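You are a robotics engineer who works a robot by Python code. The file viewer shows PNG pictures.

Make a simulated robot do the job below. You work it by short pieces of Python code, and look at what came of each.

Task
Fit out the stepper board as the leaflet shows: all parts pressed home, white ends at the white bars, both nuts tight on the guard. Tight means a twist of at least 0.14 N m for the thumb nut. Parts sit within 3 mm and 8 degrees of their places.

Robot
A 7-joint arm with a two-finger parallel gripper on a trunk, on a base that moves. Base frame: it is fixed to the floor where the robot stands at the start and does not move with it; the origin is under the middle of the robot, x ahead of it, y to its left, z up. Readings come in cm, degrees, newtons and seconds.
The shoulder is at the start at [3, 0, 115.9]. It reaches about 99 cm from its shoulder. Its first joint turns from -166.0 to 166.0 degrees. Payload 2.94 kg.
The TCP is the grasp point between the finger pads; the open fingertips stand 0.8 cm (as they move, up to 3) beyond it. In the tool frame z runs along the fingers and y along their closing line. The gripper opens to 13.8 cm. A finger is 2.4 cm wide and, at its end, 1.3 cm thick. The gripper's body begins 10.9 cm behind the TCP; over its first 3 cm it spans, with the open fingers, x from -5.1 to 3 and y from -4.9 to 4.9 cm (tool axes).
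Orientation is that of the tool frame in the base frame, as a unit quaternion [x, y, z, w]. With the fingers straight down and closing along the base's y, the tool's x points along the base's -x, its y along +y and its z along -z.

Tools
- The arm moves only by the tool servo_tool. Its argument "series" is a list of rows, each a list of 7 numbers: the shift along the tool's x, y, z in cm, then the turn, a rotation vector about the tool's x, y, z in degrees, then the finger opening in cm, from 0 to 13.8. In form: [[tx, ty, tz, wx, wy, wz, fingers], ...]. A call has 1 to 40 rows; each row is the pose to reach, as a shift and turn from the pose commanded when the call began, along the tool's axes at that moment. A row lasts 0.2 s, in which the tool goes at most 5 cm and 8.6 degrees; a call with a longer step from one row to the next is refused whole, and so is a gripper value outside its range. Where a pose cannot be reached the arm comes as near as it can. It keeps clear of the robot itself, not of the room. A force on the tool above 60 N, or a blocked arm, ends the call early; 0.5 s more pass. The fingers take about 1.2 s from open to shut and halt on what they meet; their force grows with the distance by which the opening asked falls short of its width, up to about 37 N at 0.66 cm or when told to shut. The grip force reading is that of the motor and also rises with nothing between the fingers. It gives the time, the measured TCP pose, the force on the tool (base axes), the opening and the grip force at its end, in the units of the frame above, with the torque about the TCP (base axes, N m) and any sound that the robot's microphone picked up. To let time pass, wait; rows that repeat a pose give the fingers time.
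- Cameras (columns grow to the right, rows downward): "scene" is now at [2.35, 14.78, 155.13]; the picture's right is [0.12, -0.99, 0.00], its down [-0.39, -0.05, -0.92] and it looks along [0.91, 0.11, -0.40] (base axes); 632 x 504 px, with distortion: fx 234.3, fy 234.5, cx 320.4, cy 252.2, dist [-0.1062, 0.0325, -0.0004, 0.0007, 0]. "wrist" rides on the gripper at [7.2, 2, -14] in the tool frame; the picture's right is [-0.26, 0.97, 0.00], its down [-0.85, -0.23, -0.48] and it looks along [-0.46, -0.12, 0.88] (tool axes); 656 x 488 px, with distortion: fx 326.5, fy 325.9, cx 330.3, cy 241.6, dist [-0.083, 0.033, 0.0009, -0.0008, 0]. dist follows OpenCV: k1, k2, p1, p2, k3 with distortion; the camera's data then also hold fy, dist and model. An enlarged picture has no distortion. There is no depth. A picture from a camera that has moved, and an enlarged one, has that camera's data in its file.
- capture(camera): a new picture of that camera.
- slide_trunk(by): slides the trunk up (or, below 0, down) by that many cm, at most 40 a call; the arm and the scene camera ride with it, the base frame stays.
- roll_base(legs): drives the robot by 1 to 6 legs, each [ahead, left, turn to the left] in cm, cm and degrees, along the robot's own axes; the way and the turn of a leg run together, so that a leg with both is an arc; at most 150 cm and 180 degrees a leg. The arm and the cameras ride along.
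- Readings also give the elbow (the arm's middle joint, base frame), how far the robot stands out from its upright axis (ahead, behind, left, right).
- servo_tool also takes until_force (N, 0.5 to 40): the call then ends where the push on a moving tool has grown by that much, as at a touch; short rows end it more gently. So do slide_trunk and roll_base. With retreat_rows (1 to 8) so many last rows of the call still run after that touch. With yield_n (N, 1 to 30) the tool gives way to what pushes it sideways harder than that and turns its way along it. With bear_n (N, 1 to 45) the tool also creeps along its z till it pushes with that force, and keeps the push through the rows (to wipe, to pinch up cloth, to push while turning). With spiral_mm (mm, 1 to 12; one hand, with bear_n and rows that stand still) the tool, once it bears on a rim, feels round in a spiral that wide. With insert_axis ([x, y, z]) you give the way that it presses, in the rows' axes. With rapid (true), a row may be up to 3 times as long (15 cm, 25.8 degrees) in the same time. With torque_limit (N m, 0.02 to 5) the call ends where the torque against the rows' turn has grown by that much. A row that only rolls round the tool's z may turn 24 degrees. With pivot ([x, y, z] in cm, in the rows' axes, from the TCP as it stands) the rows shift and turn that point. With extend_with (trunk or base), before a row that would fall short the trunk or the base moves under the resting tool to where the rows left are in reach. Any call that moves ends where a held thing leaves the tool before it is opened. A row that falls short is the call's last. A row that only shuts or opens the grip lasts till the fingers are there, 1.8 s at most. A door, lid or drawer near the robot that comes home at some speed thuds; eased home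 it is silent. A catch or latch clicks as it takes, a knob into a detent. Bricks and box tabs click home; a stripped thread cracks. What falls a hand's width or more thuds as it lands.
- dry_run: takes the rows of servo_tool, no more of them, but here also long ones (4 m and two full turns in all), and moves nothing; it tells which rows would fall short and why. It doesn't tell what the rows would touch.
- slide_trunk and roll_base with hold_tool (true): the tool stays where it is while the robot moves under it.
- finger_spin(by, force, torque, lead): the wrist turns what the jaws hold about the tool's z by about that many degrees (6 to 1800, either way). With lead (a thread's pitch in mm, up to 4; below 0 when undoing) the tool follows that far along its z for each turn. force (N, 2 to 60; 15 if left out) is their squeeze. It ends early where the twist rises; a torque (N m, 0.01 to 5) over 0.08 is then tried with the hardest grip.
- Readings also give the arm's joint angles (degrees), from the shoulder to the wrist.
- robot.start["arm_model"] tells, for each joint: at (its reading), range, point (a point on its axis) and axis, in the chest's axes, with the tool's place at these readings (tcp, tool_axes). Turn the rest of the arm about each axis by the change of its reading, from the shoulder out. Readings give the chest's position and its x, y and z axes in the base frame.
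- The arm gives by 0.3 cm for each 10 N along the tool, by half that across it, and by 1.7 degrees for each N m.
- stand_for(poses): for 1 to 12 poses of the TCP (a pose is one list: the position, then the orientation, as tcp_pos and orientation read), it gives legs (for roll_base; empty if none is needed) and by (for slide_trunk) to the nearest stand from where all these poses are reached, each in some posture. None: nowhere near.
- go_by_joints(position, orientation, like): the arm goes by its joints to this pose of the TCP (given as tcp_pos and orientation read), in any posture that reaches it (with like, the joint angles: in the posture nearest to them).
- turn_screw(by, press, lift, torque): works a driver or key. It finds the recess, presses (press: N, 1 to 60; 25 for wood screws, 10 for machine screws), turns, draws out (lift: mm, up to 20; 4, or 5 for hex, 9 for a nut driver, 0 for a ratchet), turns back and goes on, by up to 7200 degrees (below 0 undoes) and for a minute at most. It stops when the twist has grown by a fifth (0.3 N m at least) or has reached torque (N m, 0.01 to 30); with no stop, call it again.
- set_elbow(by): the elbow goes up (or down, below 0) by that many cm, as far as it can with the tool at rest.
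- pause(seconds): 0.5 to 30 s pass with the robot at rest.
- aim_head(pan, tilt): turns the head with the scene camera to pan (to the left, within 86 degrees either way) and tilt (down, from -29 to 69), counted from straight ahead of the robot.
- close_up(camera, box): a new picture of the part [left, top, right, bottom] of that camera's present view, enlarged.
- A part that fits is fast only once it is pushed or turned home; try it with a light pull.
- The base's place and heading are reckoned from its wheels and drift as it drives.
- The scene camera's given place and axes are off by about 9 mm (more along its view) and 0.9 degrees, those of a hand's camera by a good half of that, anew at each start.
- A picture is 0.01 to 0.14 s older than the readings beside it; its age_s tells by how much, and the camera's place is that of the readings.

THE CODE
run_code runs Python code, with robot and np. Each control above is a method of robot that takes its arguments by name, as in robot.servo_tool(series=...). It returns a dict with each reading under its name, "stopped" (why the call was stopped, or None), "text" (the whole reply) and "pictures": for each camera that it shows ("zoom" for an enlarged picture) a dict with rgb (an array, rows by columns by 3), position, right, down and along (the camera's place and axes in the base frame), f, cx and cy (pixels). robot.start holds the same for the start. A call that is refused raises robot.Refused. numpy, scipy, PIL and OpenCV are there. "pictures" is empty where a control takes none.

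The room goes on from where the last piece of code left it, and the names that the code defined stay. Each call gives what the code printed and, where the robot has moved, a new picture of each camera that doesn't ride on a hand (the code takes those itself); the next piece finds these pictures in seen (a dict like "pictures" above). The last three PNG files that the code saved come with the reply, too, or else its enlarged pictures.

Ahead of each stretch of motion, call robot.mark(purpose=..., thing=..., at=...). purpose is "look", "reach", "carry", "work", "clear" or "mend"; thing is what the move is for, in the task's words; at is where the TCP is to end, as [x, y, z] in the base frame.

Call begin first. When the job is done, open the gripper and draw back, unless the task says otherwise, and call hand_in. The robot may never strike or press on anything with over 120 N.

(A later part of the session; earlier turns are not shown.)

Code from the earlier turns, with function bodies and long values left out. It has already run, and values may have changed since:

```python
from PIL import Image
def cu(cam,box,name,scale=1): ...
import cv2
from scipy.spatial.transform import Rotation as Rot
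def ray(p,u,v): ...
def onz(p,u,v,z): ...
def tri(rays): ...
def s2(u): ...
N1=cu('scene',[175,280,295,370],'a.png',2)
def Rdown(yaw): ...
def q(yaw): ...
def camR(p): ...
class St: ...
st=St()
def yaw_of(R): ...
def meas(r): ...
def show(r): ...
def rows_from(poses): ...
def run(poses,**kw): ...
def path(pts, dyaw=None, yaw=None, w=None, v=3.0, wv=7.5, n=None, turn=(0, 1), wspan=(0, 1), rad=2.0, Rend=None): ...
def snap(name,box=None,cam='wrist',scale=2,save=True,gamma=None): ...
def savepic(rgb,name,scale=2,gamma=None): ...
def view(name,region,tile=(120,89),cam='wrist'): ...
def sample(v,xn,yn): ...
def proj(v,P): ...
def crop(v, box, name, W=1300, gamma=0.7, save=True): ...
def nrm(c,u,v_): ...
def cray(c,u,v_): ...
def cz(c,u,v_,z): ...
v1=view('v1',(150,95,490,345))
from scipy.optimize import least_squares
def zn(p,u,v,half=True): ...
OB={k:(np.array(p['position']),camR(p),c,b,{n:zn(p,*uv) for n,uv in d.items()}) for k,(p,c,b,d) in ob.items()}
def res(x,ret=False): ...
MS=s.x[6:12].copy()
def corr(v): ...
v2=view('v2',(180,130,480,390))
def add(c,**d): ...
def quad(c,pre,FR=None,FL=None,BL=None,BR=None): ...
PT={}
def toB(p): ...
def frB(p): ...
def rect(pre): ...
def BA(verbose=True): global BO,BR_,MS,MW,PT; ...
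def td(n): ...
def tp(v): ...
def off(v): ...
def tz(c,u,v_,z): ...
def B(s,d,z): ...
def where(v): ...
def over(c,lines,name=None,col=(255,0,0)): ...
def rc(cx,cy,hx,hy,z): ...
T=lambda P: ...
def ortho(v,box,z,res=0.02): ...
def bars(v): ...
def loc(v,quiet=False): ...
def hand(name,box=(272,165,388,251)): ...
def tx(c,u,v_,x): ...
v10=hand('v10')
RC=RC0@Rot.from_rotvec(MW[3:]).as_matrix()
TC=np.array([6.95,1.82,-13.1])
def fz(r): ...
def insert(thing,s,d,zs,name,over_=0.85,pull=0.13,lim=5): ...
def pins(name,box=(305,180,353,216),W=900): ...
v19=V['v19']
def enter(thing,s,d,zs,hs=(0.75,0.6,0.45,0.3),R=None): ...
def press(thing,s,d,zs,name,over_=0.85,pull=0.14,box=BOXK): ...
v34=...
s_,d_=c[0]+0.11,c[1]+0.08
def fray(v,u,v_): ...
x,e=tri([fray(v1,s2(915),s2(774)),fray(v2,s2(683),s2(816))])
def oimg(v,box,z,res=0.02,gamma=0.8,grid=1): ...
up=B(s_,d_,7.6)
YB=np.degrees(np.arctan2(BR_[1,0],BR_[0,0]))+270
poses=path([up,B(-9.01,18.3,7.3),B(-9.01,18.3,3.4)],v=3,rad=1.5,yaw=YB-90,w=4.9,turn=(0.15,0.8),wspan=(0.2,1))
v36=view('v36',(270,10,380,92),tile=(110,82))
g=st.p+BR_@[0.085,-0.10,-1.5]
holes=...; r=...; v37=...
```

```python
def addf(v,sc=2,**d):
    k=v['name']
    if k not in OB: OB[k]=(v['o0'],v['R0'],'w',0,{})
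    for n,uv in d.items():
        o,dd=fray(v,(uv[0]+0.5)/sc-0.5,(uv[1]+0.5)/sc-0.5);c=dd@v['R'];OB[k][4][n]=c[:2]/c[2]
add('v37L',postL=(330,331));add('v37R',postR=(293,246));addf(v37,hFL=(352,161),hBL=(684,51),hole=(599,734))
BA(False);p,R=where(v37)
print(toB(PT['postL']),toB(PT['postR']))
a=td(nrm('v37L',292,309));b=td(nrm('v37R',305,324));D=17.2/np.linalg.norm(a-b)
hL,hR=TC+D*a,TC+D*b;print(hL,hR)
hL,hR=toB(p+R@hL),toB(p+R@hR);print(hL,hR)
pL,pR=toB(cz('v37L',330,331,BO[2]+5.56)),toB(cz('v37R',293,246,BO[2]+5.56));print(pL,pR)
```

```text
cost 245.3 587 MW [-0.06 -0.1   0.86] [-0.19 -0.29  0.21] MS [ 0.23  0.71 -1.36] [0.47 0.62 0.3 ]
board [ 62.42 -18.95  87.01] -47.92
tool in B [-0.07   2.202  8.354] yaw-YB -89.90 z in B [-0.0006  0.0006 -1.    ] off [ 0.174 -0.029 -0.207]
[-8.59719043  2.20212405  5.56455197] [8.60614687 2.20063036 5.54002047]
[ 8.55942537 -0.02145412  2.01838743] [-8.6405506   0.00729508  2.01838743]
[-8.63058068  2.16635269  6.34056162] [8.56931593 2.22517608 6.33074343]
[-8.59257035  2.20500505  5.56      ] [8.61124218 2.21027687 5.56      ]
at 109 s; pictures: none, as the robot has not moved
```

```python
OF=off(v37);c=toB(p);s_,d_=c[0]+0.04,c[1]+0.012
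Rg=Rdown(yaw_of(st.R)-0.18)
r=run([(B(s_,d_,z),Rg,0) for z in (8.1,7.85,7.6,7.25,6.85,6.45,6.15,5.95,5.8)],until_force=7)
v38=holes('v38');savepic(v38['full']['rgb'],'a',1.5)
```

```text
t 111.3 p [ 64.15 -17.36  93.06] yaw 132.35 z [-0.     0.004 -1.   ] err [-0.06  0.11  0.46] F [0.1, -0.3, 0.4] T [0.04, 0.07, 0.02] w 3.99 ff 36.1 stop stopped in row 9: the force on the tool changed by as much as was asked; the commanded pose now lies on the row's line, as far along as the tool got
   j [-18.6, 29.4, -19.6, 114.6, 15.6, 38.6, 36.9] el [40.13, -14.11, 145.49] ch [17.16, -19.43, 115.78] ["joints allow a turn about the tool's z of: [170.0, -270.0]", "stopped in row 9: the force on the tool changed by as much as was asked; the commanded pose now lies on the row's line, as far along as the tool got"]
loc: too few bars {'K': (np.float64(-7.7203123890664145), np.float64(-3.165814696485627), np.float64(1.0262295081967212))}
tool in B [-0.07   2.15   6.201] yaw-YB -89.96 z in B [-0.0025  0.0014 -1.    ] off [ 0.248 -0.017 -0.608]
at 111 s; pictures: scene, v38.png, a.png
```

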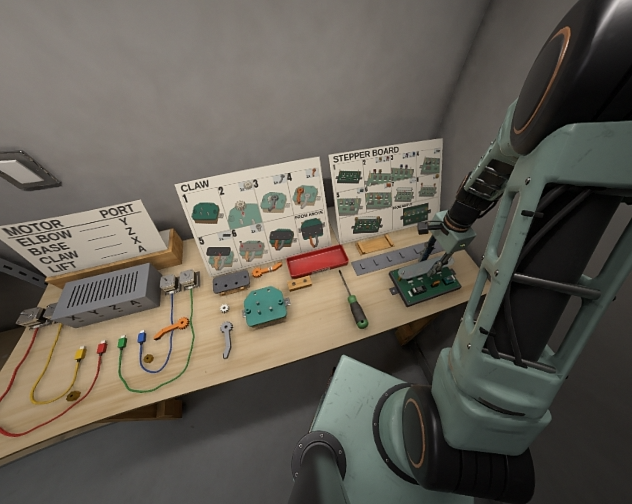

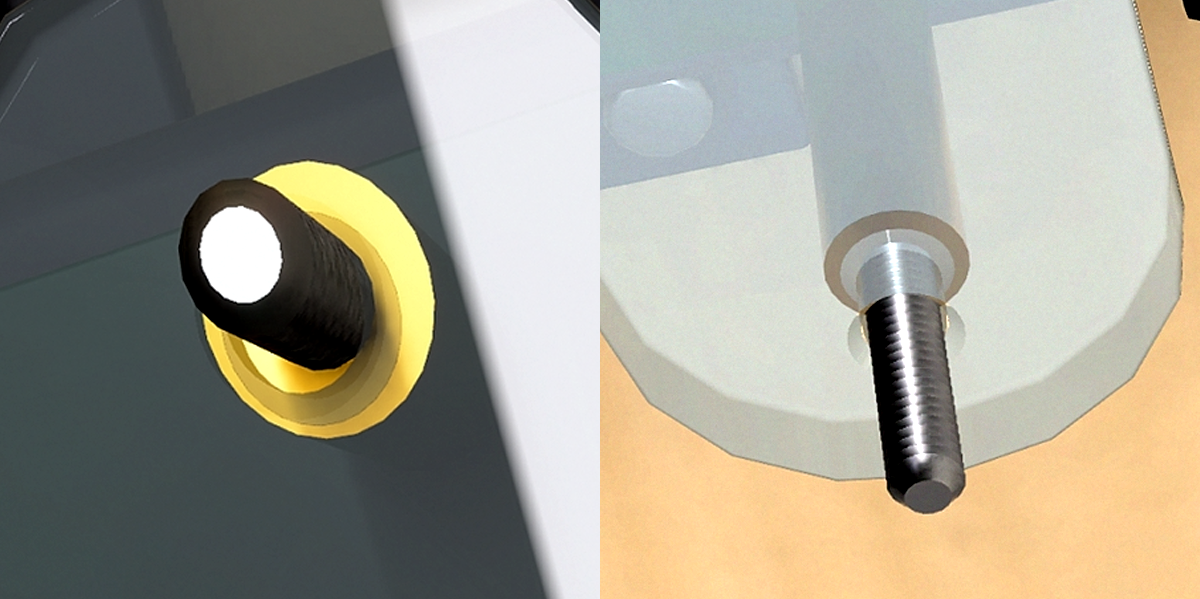

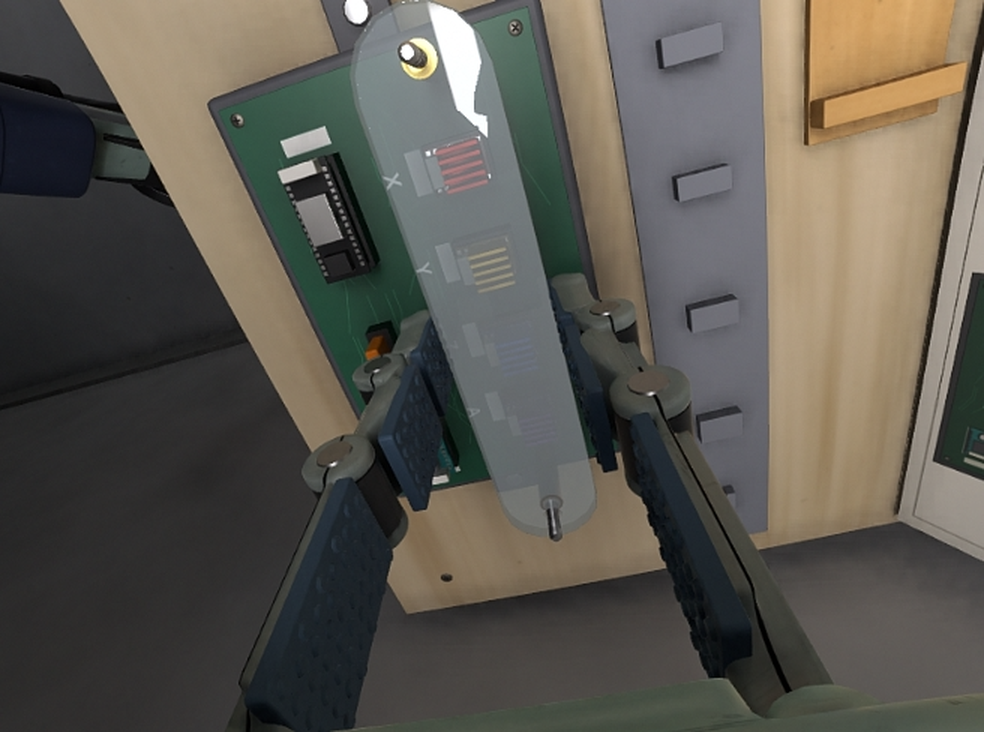

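```python
st.p=B(s_,d_,6.04)
robot.mark(purpose="work",thing="guard",at=B(s_,d_,5.95).tolist())
r=run([(B(s_,d_,z),st.R,0) for z in (5.8,5.55,5.4,5.4)])
v39=holes('v39')
add('v39L',postL=(240,254))
print(robot.stand_for(poses=[[*frB([8.6,2.2,9]).tolist()]+q(222),[*frB([8.6,2.2,13]).tolist()]+q(150),[-8,55,87]+q(312),[7,44,87]+q(222)])['text'])
# nuts from the first head picture, corrected
def sray(p,u,v,b=1):
    R=camR(p);o=np.array(p['position'])+R@MS[:3];R=R@Rot.from_rotvec(MS[3:]).as_matrix();d=R@np.r_[zn(p,u,v),1];return o+(np.array([0.2,-0.15,0]) if b else 0),d/np.linalg.norm(d)
for uv in [(261,640),(921,412)]:
    o,d=sray(N1,*uv);x=o+d*(BO[2]-0.6-o[2])/d[2];print(x.round(2),toB(x).round(2))
print(toB([17.2,-19.35,0]),toB([20.2,-19.35,0]))
```

```text
t 112.1 p [ 64.15 -17.37  93.06] yaw 132.35 z [-0.     0.004 -1.   ] err [-0.06  0.1   0.86] F [-1.5, 0.5, 14.9] T [0.06, 0.13, 0.02] w 3.99 ff 37.1 stop None
   j [-18.5, 29.5, -19.4, 114.5, 15.7, 38.5, 36.7] el [40.2, -14.06, 145.42] ch [17.17, -19.43, 115.9] ["joints allow a turn about the tool's z of: [170.0, -270.0]"]
loc: too few bars {'K': (np.float64(-7.7201989342806705), np.float64(-3.166458259325048), np.float64(1.0255009107468125))}
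tool in B [-0.065  2.142  6.195] yaw-YB -89.96 z in B [-0.0027  0.0032 -1.    ] off [ 0.251 -0.007 -1.003]
legs: [[-7.5, 15.0, 0.0], [0.0, 0.0, 15.0]]
by: 0.0
[-7.67 53.67 86.41] [-100.87   -3.35   -0.6 ]
[ 7.02 43.34 86.41] [-83.35   0.62  -0.6 ]
[-30.00359315 -33.83072075 -87.00971165] [-27.993022   -31.60415306 -87.00971165]
at 112 s; pictures: scene, v39.png
```

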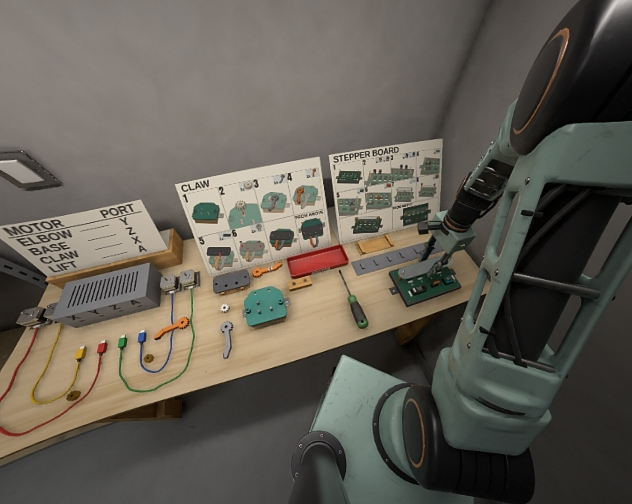

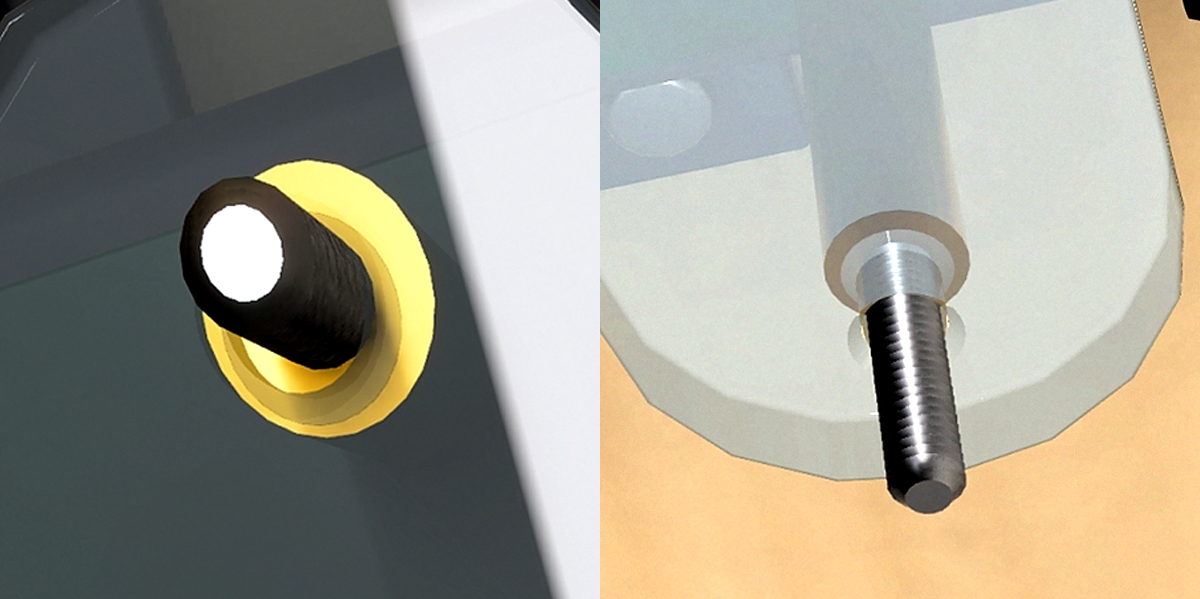

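```python
robot.mark(purpose="clear",thing="guard",at=B(s_,d_,15).tolist())
r=run([(B(s_,d_,5.95),st.R,0),(B(s_,d_,5.95),st.R,5.2)])
r=run(path([B(s_,d_,15)],v=3.5))
c0=np.array([17.2,-19.35]);c1=frB([-44.5,-31.5,0])[:2];th=np.radians(42.0)
Vm=np.array([[np.sin(th)/th,-(1-np.cos(th))/th],[(1-np.cos(th))/th,np.sin(th)/th]]);leg=np.linalg.solve(Vm,c1-c0);print(c1,leg)
robot.mark(purpose="reach",thing="thumb nut",at=[7.0,43.3,88.3])
r0=st.last
r=robot.roll_base(legs=[[float(leg[0]),float(leg[1]),42.0]]);st.last=r
print(r['text'])
v40=view('v40',(300,200,400,275),tile=(100,75));savepic(v40['full']['rgb'],'a',1.5)
```

```text
t 112.8 p [ 64.2  -17.34  92.94] yaw 131.69 z [-0.003  0.003 -1.   ] err [-0.01  0.13  0.19] F [-0.6, 0.1, -0.5] T [0.02, 0.0, 0.0] w 5.13 ff 0.1 stop None
   j [-18.6, 29.5, -19.6, 114.7, 15.8, 38.4, 37.2] el [39.94, -13.77, 145.74] ch [17.32, -19.46, 115.71] ["joints allow a turn about the tool's z of: [170.0, -270.0]"]
t 114.3 p [ 64.18 -17.42 102.01] yaw 131.59 z [-0.002  0.005 -1.   ] err [-0.03  0.05  0.21] F [-0.3, 0.3, 0.1] T [0.02, 0.04, -0.03] w 5.13 ff 0.1 stop None
   j [-21.6, 19.9, -22.9, 110.9, 10.1, 51.1, 41.9] el [35.09, -14.65, 148.35] ch [17.33, -19.46, 115.73] ["joints allow a turn about the tool's z of: [170.0, -230.0]"]
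[ 9.21448337 -7.02889635] [-3.1087708  14.69121943]
t: 116.7
tcp_pos: [42.81, 25.65, 102.02]
orientation: [0.056, 0.998, 0.002, -0.002]
wrist_force: [0.9, -0.2, -0.6]
ft_torque: [-0.02, -0.01, -0.03]
width: 5.13
finger_force: 0.0
joint angles: [-21.6, 20.0, -22.8, 110.9, 10.1, 51.1, 42.0]
elbow: [19.2, 7.98, 148.38]
trunk travel left (down, up): [-37.8, 7.5]
robot x, y, heading: [9.35, -7.14, 41.8]
stands out: [52.4, 28.3, 28.3, 28.3]
chest position: [9.16, -6.98, 115.94]
chest axes: [[0.745, 0.667, 0.0], [-0.667, 0.745, 0.0002], [0.0001, -0.0001, 1.0]]
head pan, tilt: [25.1, 54.3]
at 117 s; pictures: scene, a.png
```

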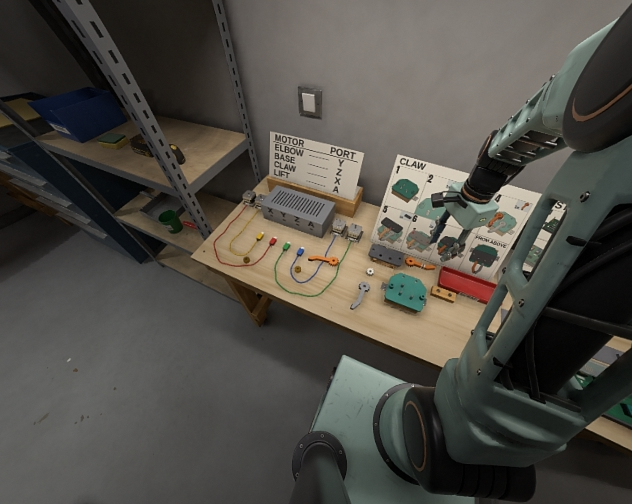

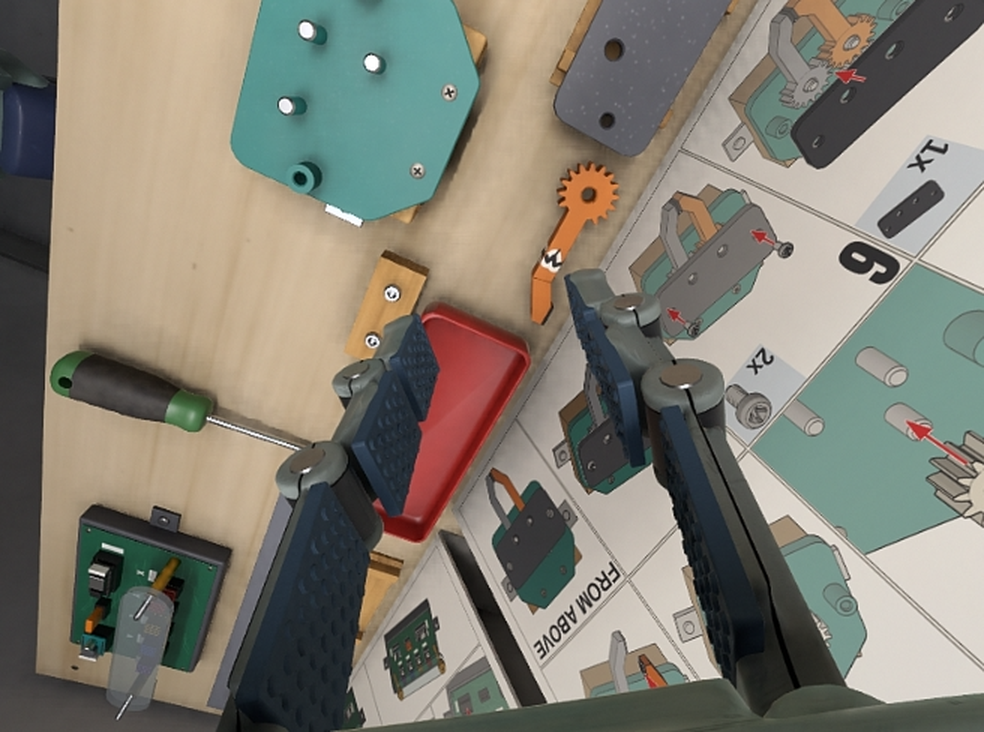

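```python
corr(v40);st.p=np.array(r['tcp_pos']);st.R=tp(v40)[1];print(tp(v40)[0],yaw_of(st.R),st.R[:,2])
st.R=Rdown(yaw_of(st.R));v40['cmd']=(st.p.copy(),st.R.copy())
sv41=view('sv41',(225,225,325,305),tile=(100,80),cam='scene');corr(sv41)
crop(sv41,(225,225,325,305),'sv41a',W=1100)
Image.fromarray(oimg(sv41,(-107,-75,-10,8),-1.5,res=0.025,grid=2)).save('a.png')
for n,uv in dict(tabL=(165,520),hole=(75,667),postL=(137,617),postR=(118,718)).items():
    o,d=fray(v40,(uv[0]+.5)/1.5-.5,(uv[1]+.5)/1.5-.5);print(n,(o+d*(PT[n][2]-o[2])/d[2]-PT[n]).round(2))
```

```text
[ 42.87241386  25.54033298 102.07760405] 173.4076839025883 [-0.00220019  0.00294914 -0.99999323]
tabL [-0.24  0.27  0.  ]
hole [-0.25 -0.03  0.  ]
postL [-0.3   0.21  0.  ]
postR [-0.26  0.09  0.  ]
at 117 s; pictures: sv41a.png, a.png
```

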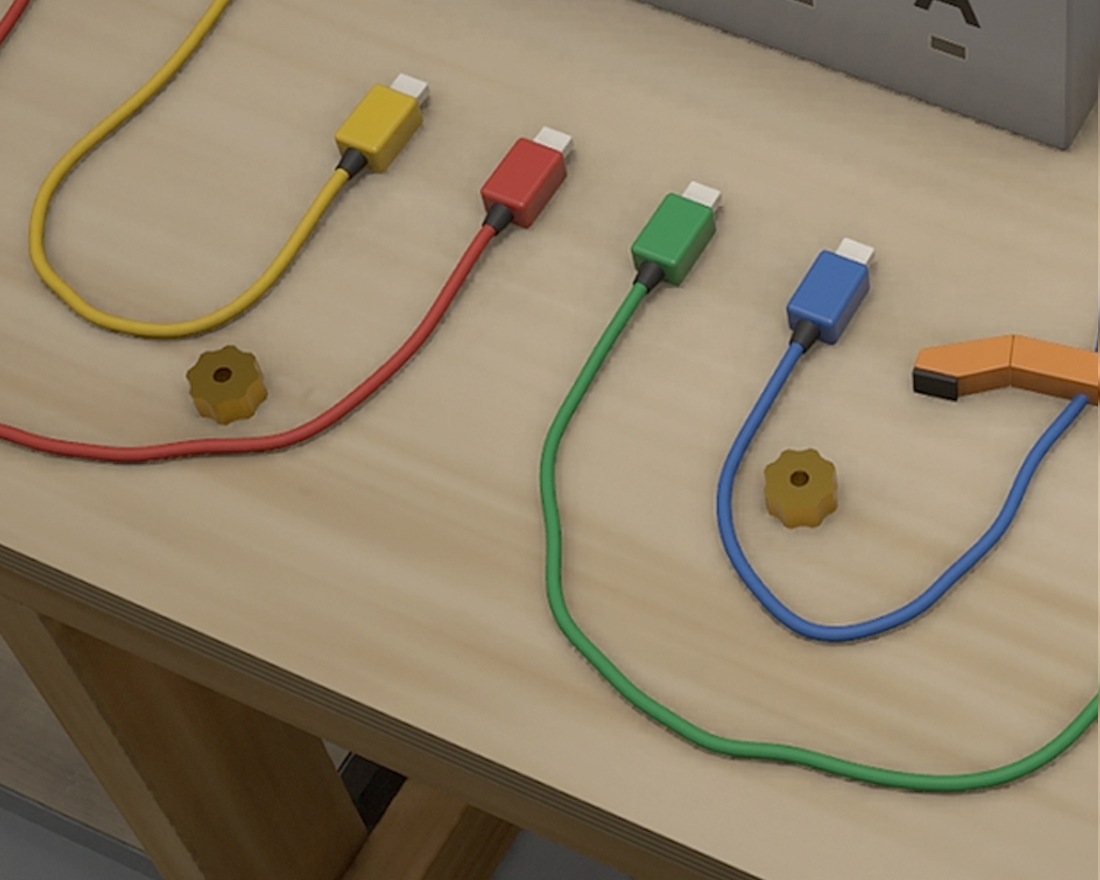

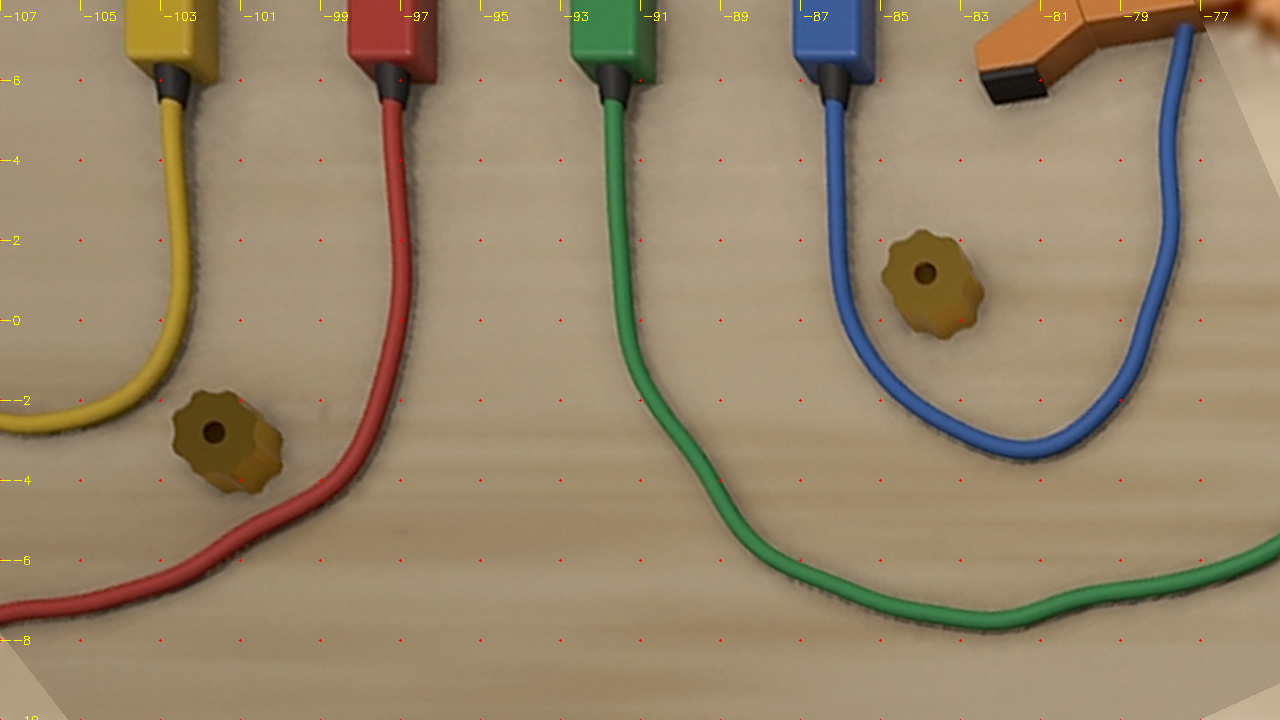

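```python
n2=cz('sv41a',799,479,BO[2]-0.73);n1=cz('sv41a',222,375,BO[2]-0.73);print(toB(n2),toB(n1))
OF=np.array([0,0,-0.06])
c=toB(n2)
robot.mark(purpose="reach",thing="thumb nut",at=B(c[0],c[1],1.35).tolist())
poses=path([B(c[0]+1,c[1]+0.3,10.5),B(c[0],c[1],4.0)],v=3.6,rad=4,yaw=157.6,w=3.0)
print(robot.dry_run(series=rows_from(poses))['text'])
r=run(poses)
v42=hand('v42');corr(v42);p,R=where(v42)
crop(v42,(272,165,388,251),'v42a',W=900)
Image.fromarray(oimg(v42,(-90,-76,-5,7),-0.73,res=0.015)).save('a.png')
```

```text
[-83.58958182   0.73885236  -0.73      ] [-101.15967856   -3.17870621   -0.73      ]
every row is in reach
t 120.1 p [ 6.94 43.6  91.03] yaw 157.63 z [-0.003 -0.004 -1.   ] err [-0.    0.01  0.08] F [-1.0, 1.0, -1.3] T [0.01, -0.01, -0.01] w 2.96 ff 0.1 stop None
   j [-62.7, 36.4, -11.9, 104.4, 11.2, 40.4, 108.6] el [6.07, 18.48, 142.75] ch [9.13, -6.93, 115.94] ["joints allow a turn about the tool's z of: [100.0, -340.0]"]
tool in B [-83.636   0.717   4.04 ] yaw-YB -64.42 z in B [ 0.0019 -0.0036 -1.    ] off [ 0.047 -0.02  -0.1  ]
at 120 s; pictures: scene, v42a.png, a.png
```

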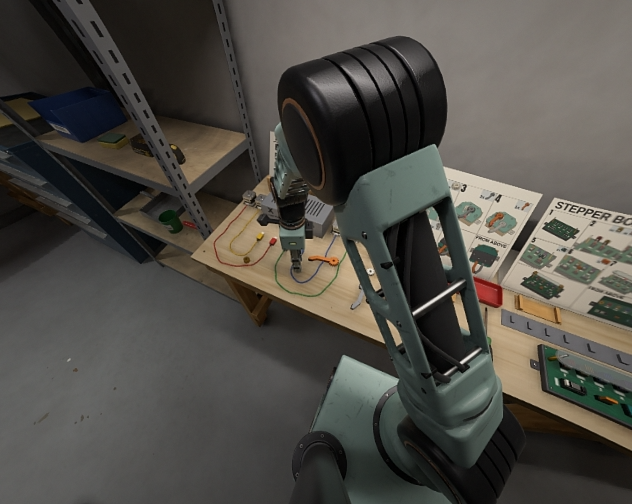

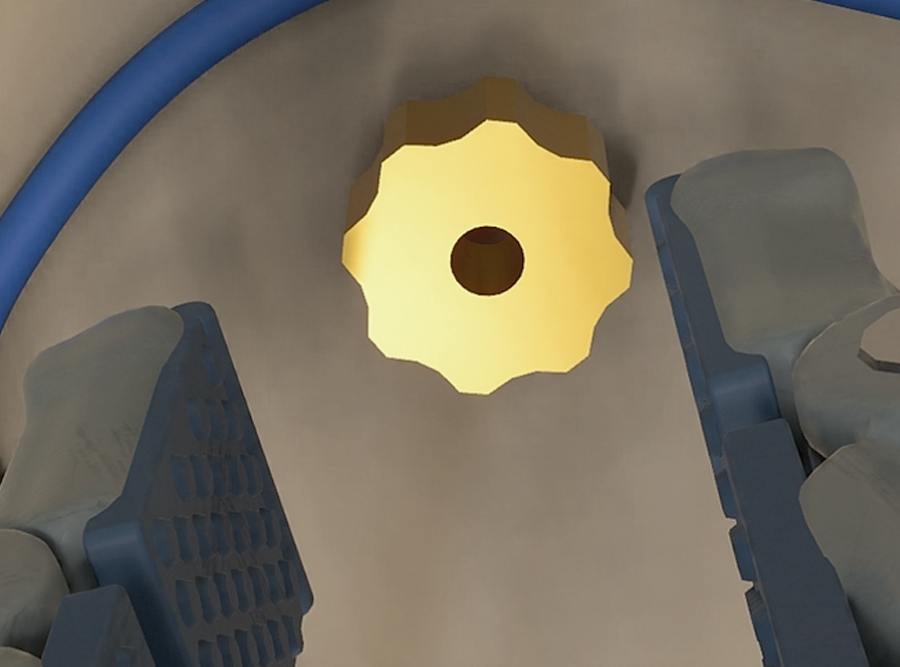

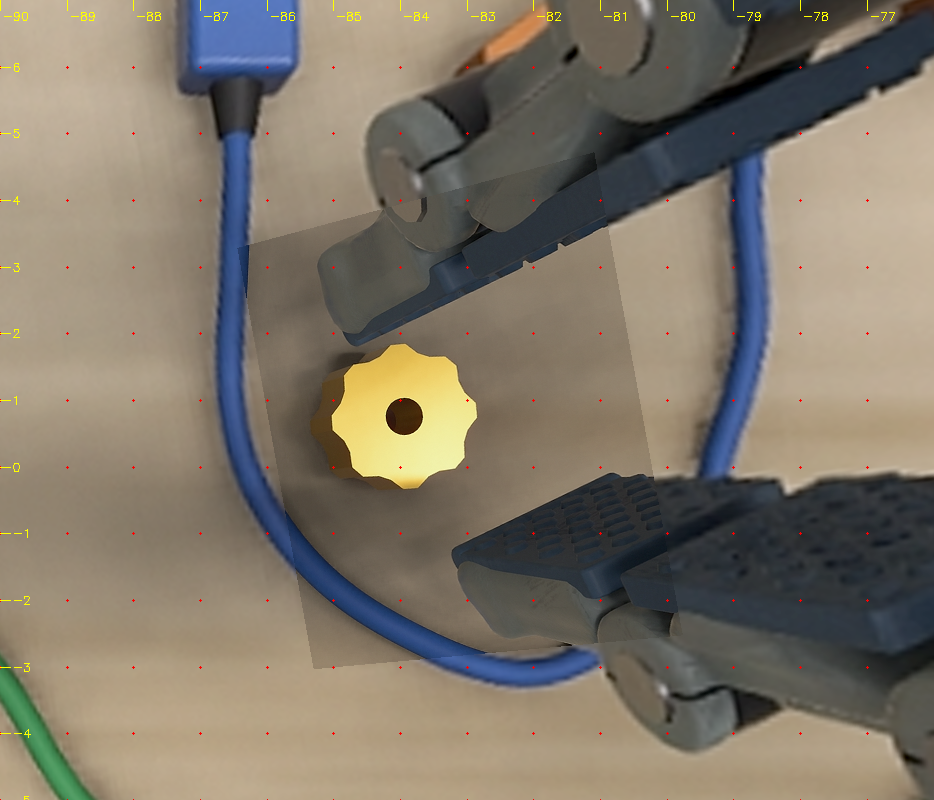

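```python
OF=off(v42);c=toB(cz('v42a',487,261,BO[2]-0.75));print(c)
r=run(path([B(c[0],c[1],2.8),B(c[0],c[1],1.38)],v=1.0,rad=0.6,w=2.7),until_force=8)
v43=hand('v43');corr(v43);p,R=where(v43)
crop(v43,(272,165,388,251),'v43a',W=900)
def circ(x,y,r,z): a=np.linspace(0,2*np.pi,40);return np.stack([x+r*np.cos(a),y+r*np.sin(a),np.full(40,z)],1)
over('v43a',[T(circ(0,0,1.1,2.13)),T(circ(0,0,0.275,2.13))])
```

```text
[-83.93337536   0.76283592  -0.75      ]
t 121.7 p [ 6.78 43.89 88.33] yaw 157.63 z [-0.003 -0.004 -1.   ] err [0.   0.05 0.04] F [-0.5, 0.2, -0.4] T [-0.01, -0.02, 0.03] w 2.71 ff 0.0 stop None
   j [-62.2, 39.8, -11.2, 103.9, 12.0, 37.5, 108.2] el [5.83, 19.91, 141.17] ch [9.13, -6.94, 115.94] ["joints allow a turn about the tool's z of: [100.0, -340.0]"]
tool in B [-83.893   0.738   1.386] yaw-YB -64.50 z in B [ 0.0012 -0.003  -1.    ] off [ 0.038  0.027 -0.106]
at 122 s; pictures: scene, v43a.png
```

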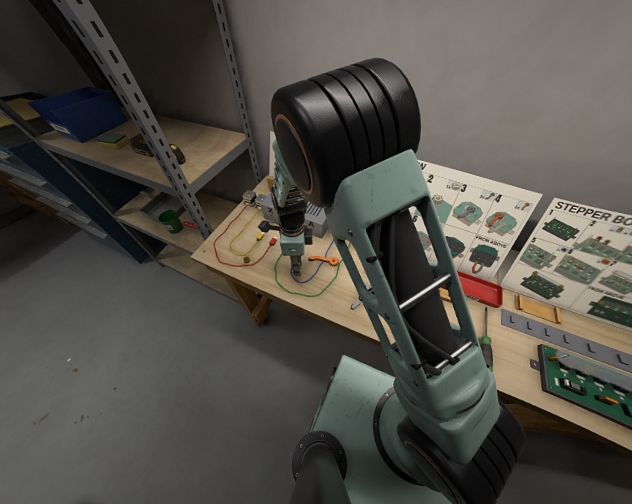

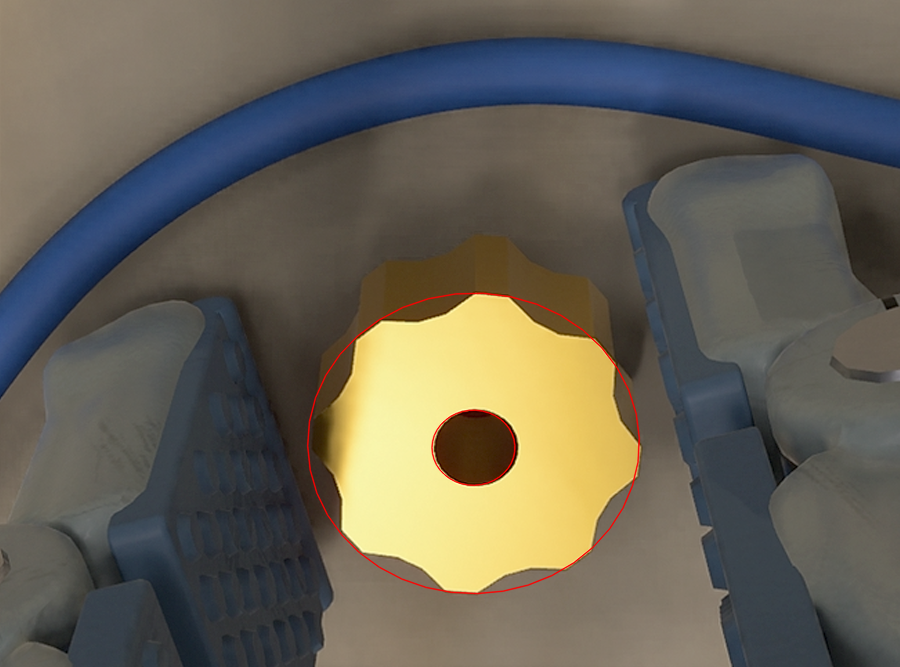

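```python
r=run([(st.p,st.R,0.0)])
v44=hand('v44');corr(v44);p,R=tp(v44)
crop(v44,(272,165,388,251),'v44a',W=700);over('v44a',[T(circ(0,0,1.1,2.13)),T(circ(0,0,0.275,2.13))])
if 1.9<r['width']<2.3 and r['finger_force']>25:
    OF=np.array([-0.2,0.15,-0.1])
    robot.mark(purpose="carry",thing="thumb nut",at=B(8.6,2.2,8.6).tolist())
    poses=path([st.p+[0,0,10.5],B(-44,9,13.5),B(8.6,2.2,12.5),B(8.6,2.2,9.45)],v=4.2,rad=4)
    print(len(poses),robot.dry_run(series=rows_from(poses))['text'])
    r=run(poses)
    v45=hand('v45');view('v45',(230,70,460,235));loc(v45);p,R=tp(v45)
    crop(v45,(272,150,388,251),'v45a',W=900);over('v45a',[T(circ(0,0,1.1,2.13)),T(circ(0,0,0.275,2.13))])
    crop(v45,(130,0,480,270),'v45b',W=1200)
```

```text
t 122.9 p [ 6.78 43.89 88.34] yaw 157.63 z [-0.003 -0.004 -1.   ] err [0.   0.05 0.05] F [0.0, -0.2, -0.2] T [0.02, -0.01, -0.01] w 2.21 ff 36.9 stop None
   j [-62.2, 39.8, -11.2, 103.9, 12.0, 37.5, 108.2] el [5.83, 19.91, 141.17] ch [9.14, -6.95, 115.94] ['mean force: [-0.09, -0.1, -0.15]', "joints allow a turn about the tool's z of: [100.0, -340.0]"]
27 every row is in reach
t 128.8 p [ 69.9  -23.47  96.21] yaw 157.63 z [-0.004  0.003 -1.   ] err [ 0.29  0.23 -0.15] F [-0.1, -0.8, -0.2] T [-0.01, 0.01, -0.02] w 2.21 ff 36.5 stop None
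   j [42.0, 51.8, -31.4, 71.0, 27.0, 64.5, -11.0] el [41.64, -6.81, 135.89] ch [9.14, -6.95, 115.92] ["joints allow a turn about the tool's z of: [200.0, -200.0]"]
loc: too few bars {}
tool in B [8.357 2.346 9.275] yaw-YB -64.38 z in B [-0.002  -0.0012 -1.    ] off [-0.145 -0.128  0.075]
at 129 s; pictures: scene, v44a.png, v45a.png, v45b.png
```

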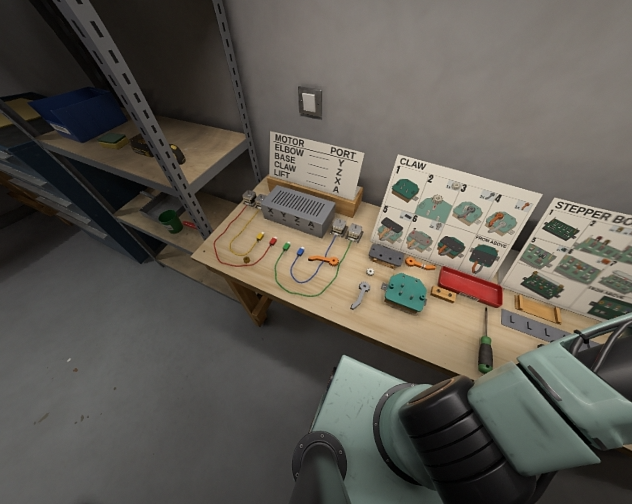

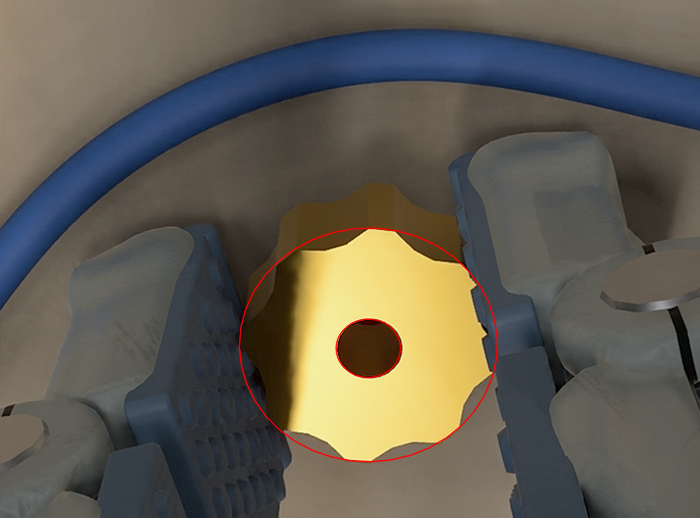

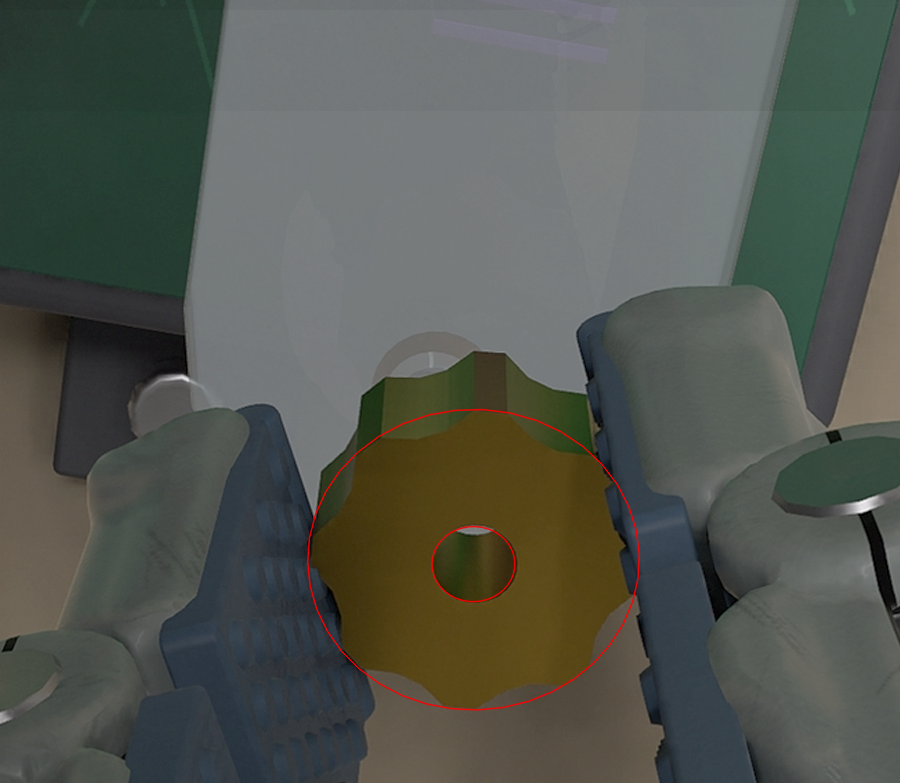

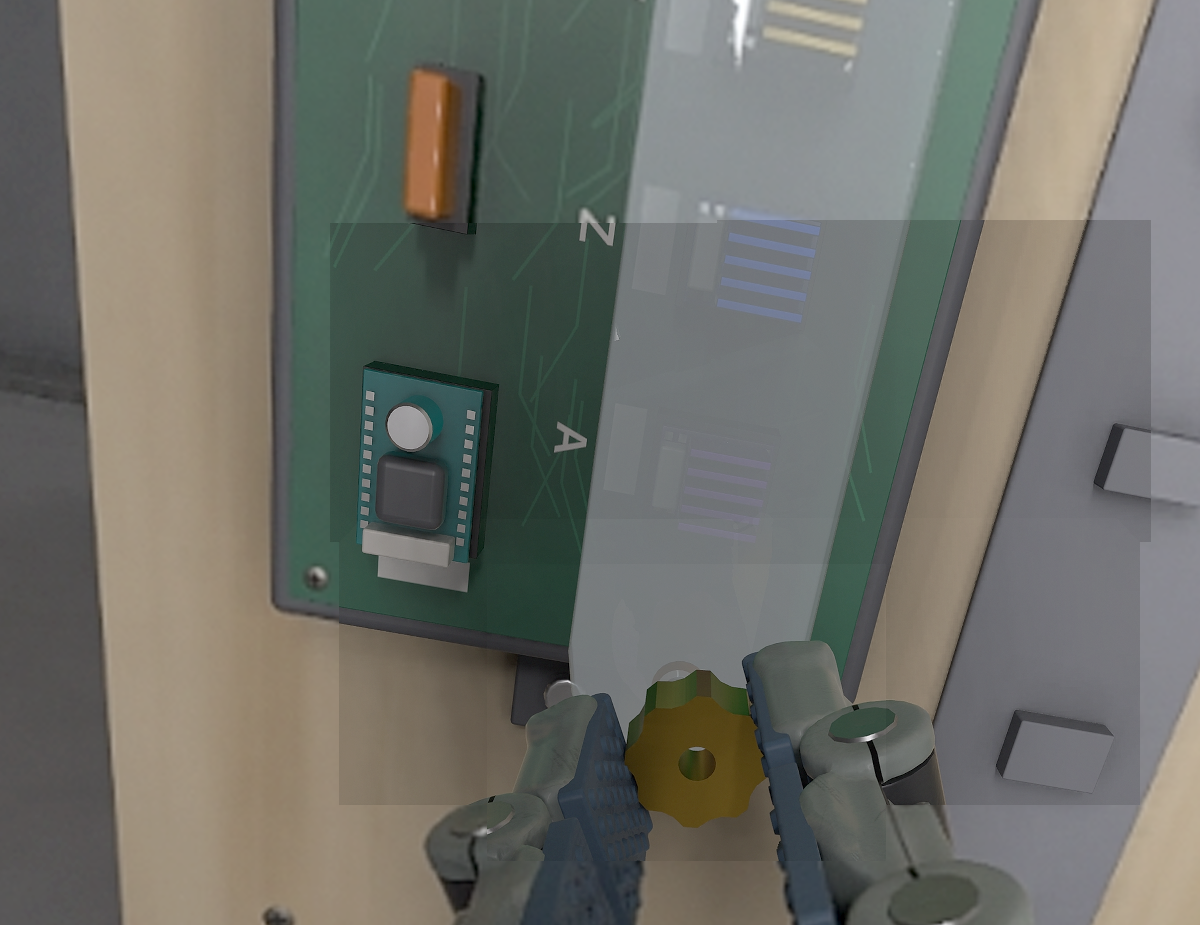

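```python
PT['bTFR']=frB([8.70,-3.99,0]);PT['bTBR']=frB([8.70,-2.18,0])
def pnp(v,obs):
    corr(v);o0,R0=v['o'].copy(),v['R'].copy()
    O=[(PT[n] if isinstance(n,str) else frB(n),nrm(c,u,w)) for c,n,u,w in obs]
    def f(x):
        R=Rot.from_rotvec(x[3:]).as_matrix()@R0;out=[x[:3]/0.4,x[3:]/np.radians([0.1,0.1,0.4])]
        for P,uv in O: c=(P-o0-x[:3])@R;out.append((c[:2]/c[2]-uv)/0.0007)
        return np.concatenate(out)
    s=least_squares(f,np.zeros(6),loss='soft_l1',f_scale=2);v['o']=o0+s.x[:3];v['R']=Rot.from_rotvec(s.x[3:]).as_matrix()@R0
    print(s.x[:3].round(2),np.degrees(s.x[3:]).round(2),np.linalg.norm(s.fun[6:].reshape(-1,2),axis=1).round(1));return where(v)
p,R=pnp(v45,[('v45b',n,*uv) for n,uv in dict(hFR=(316,578),bAFL=(615,403),bABL=(647,409),bABR=(633,495),bAFR=(603,488),bZFL=(647,184),bZBL=(685,192),bZBR=(667,294),bZFR=(632,288),bTFR=(378,577),bTBR=(467,591),padTBR=(1093,793),hole=(277,917),sFBR=(468,235)).items()])
print(toB(p+R@[0,0,3.33]))
over('v45a',[frB(circ(8.6,2.2,0.5,3.6))])
```

```text
[ 0.12  0.04 -0.11] [-0.03 -0.04  0.14] [1.  1.6 1.1 1.9 1.4 0.7 4.  2.  0.9 3.1 0.5 1.7 2.4 3.5]
tool in B [8.418 2.479 9.17 ] yaw-YB -64.24 z in B [-0.0011 -0.001  -1.    ] off [-0.285 -0.172  0.18 ]
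[8.41457531 2.47550462 5.84016906]
at 129 s; pictures: v45a.png
```

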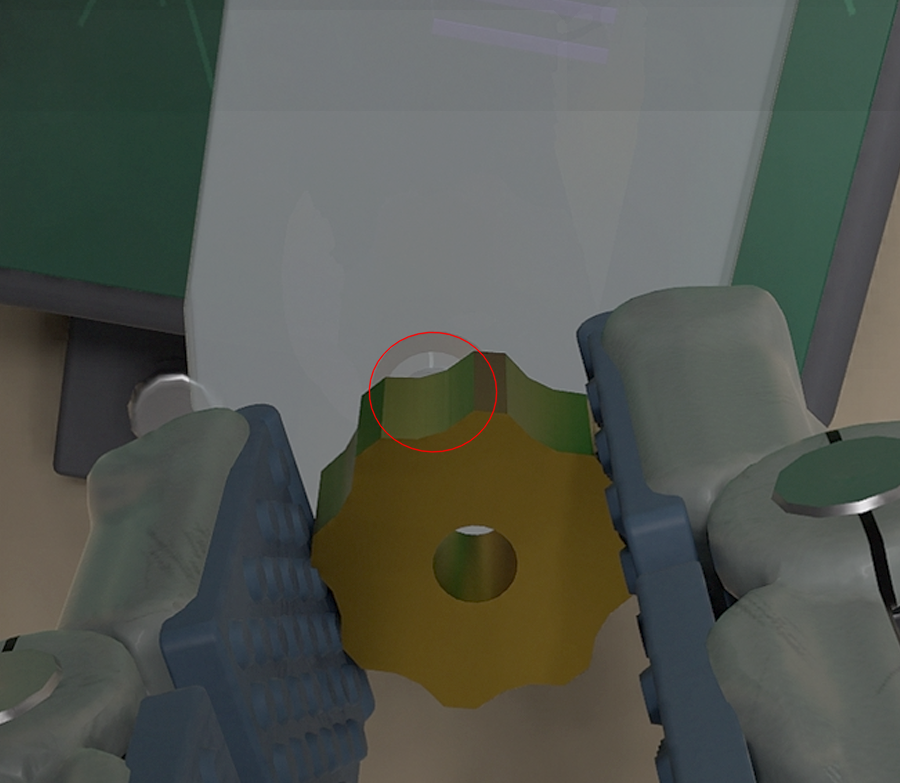

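```python
OF=off(v45);s_,d_=8.605,2.2
r=run([(B(s_,d_,z),st.R,0) for z in (9.13,9.0,8.85,8.7,8.55,8.4,8.25)],until_force=5)
v46=hand('v46');view('v46',(230,70,460,235))
corr(v46)
crop(v46,(272,150,388,251),'v46a',W=900)
crop(v46,(130,0,480,270),'v46b',W=1200)
```

```text
t 130.5 p [ 69.68 -23.88  95.1 ] yaw 157.63 z [-0.004  0.003 -1.   ] err [ 0.15  0.15 -0.34] F [1.1, -0.3, -0.6] T [0.0, 0.0, -0.04] w 2.21 ff 36.7 stop None
   j [42.5, 52.5, -31.0, 71.4, 27.3, 63.5, -11.5] el [41.79, -7.0, 135.51] ch [9.15, -6.96, 115.92] ["joints allow a turn about the tool's z of: [200.0, -200.0]"]
at 131 s; pictures: scene, v46a.png, v46b.png
```

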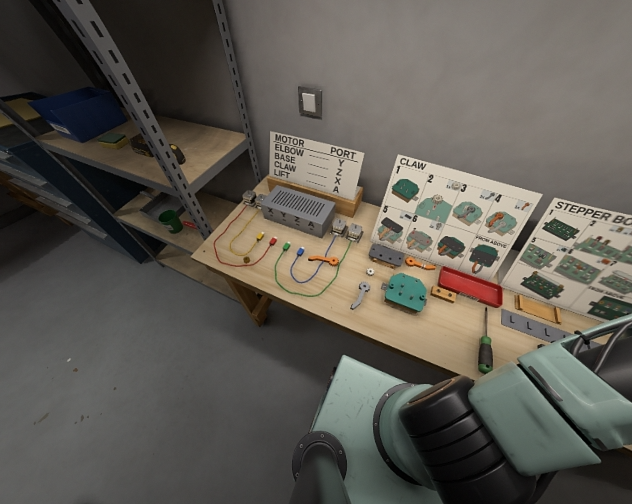

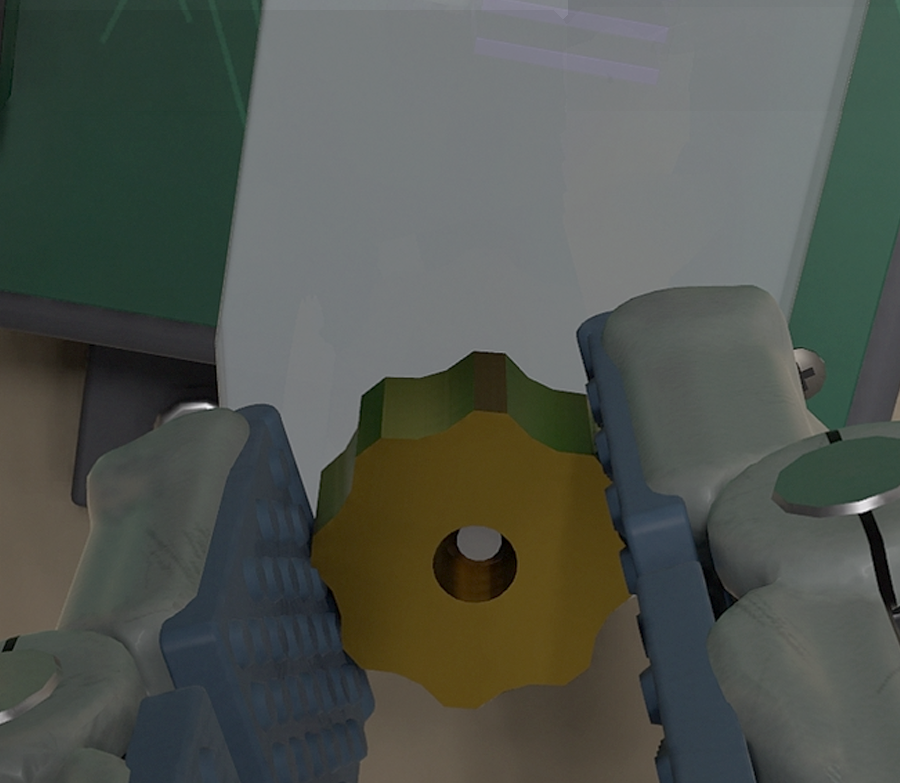

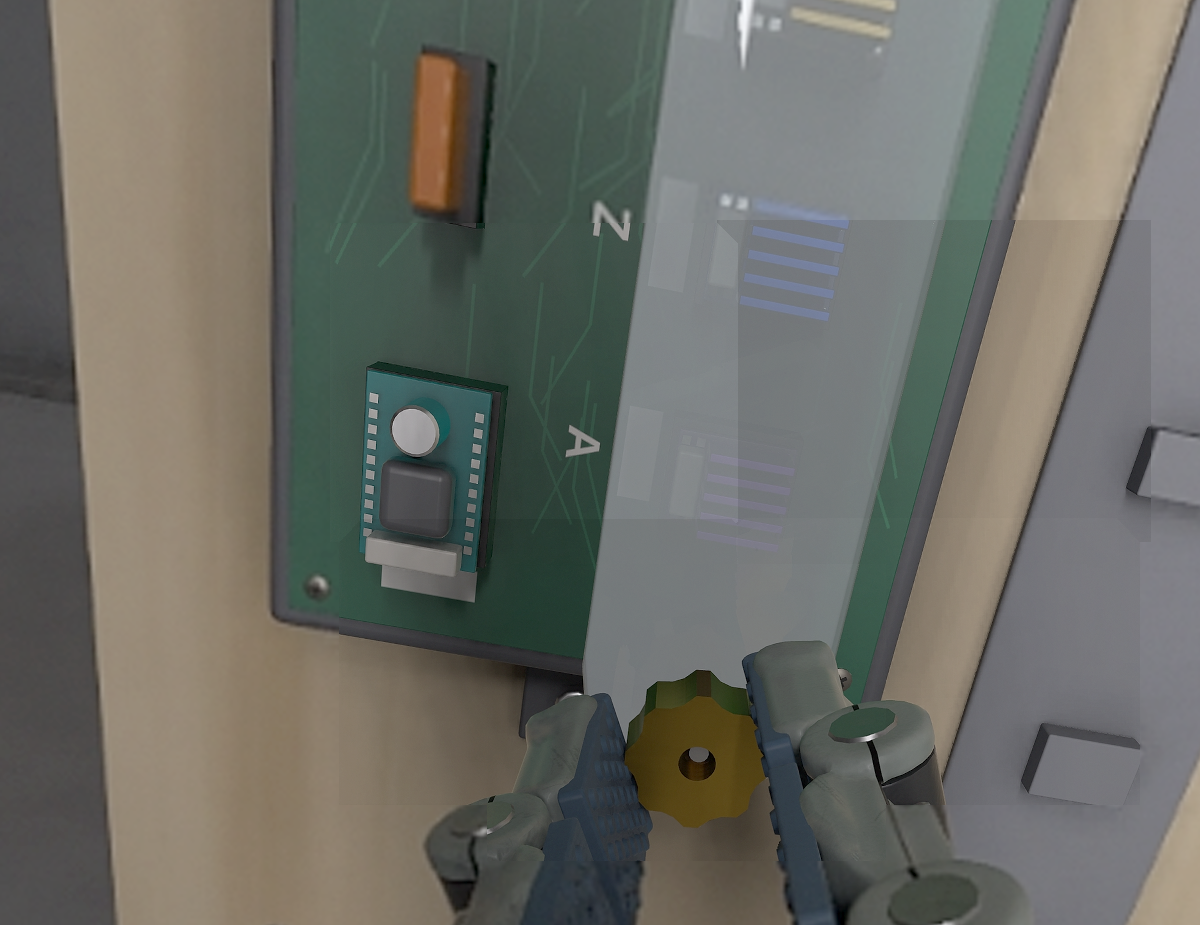

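```python
r=run([(B(s_,d_,z),st.R,0) for z in np.arange(8.15,7.25,-0.1)],until_force=4)
v47=hand('v47');corr(v47);p,R=where(v47)
crop(v47,(272,150,388,251),'v47a',W=900)
```

```text
t 132.4 p [ 69.72 -23.82  94.84] yaw 157.63 z [-0.004  0.003 -1.   ] err [0.19 0.21 0.4 ] F [-0.2, 3.2, 0.0] T [0.05, -0.02, 0.03] w 2.21 ff 35.9 stop stopped in row 7: the force on the tool changed by as much as was asked; the commanded pose now lies on the row's line, as far along as the tool got
   j [42.5, 52.6, -30.9, 71.6, 27.4, 63.1, -11.6] el [41.89, -7.17, 135.27] ch [9.14, -6.93, 115.92] ["joints allow a turn about the tool's z of: [200.0, -200.0]", "stopped in row 7: the force on the tool changed by as much as was asked; the commanded pose now lies on the row's line, as far along as the tool got"]
tool in B [8.627 2.13  7.909] yaw-YB -64.37 z in B [-0.0018  0.0005 -1.    ] off [-0.248 -0.109 -0.479]
at 132 s; pictures: scene, v47a.png
```

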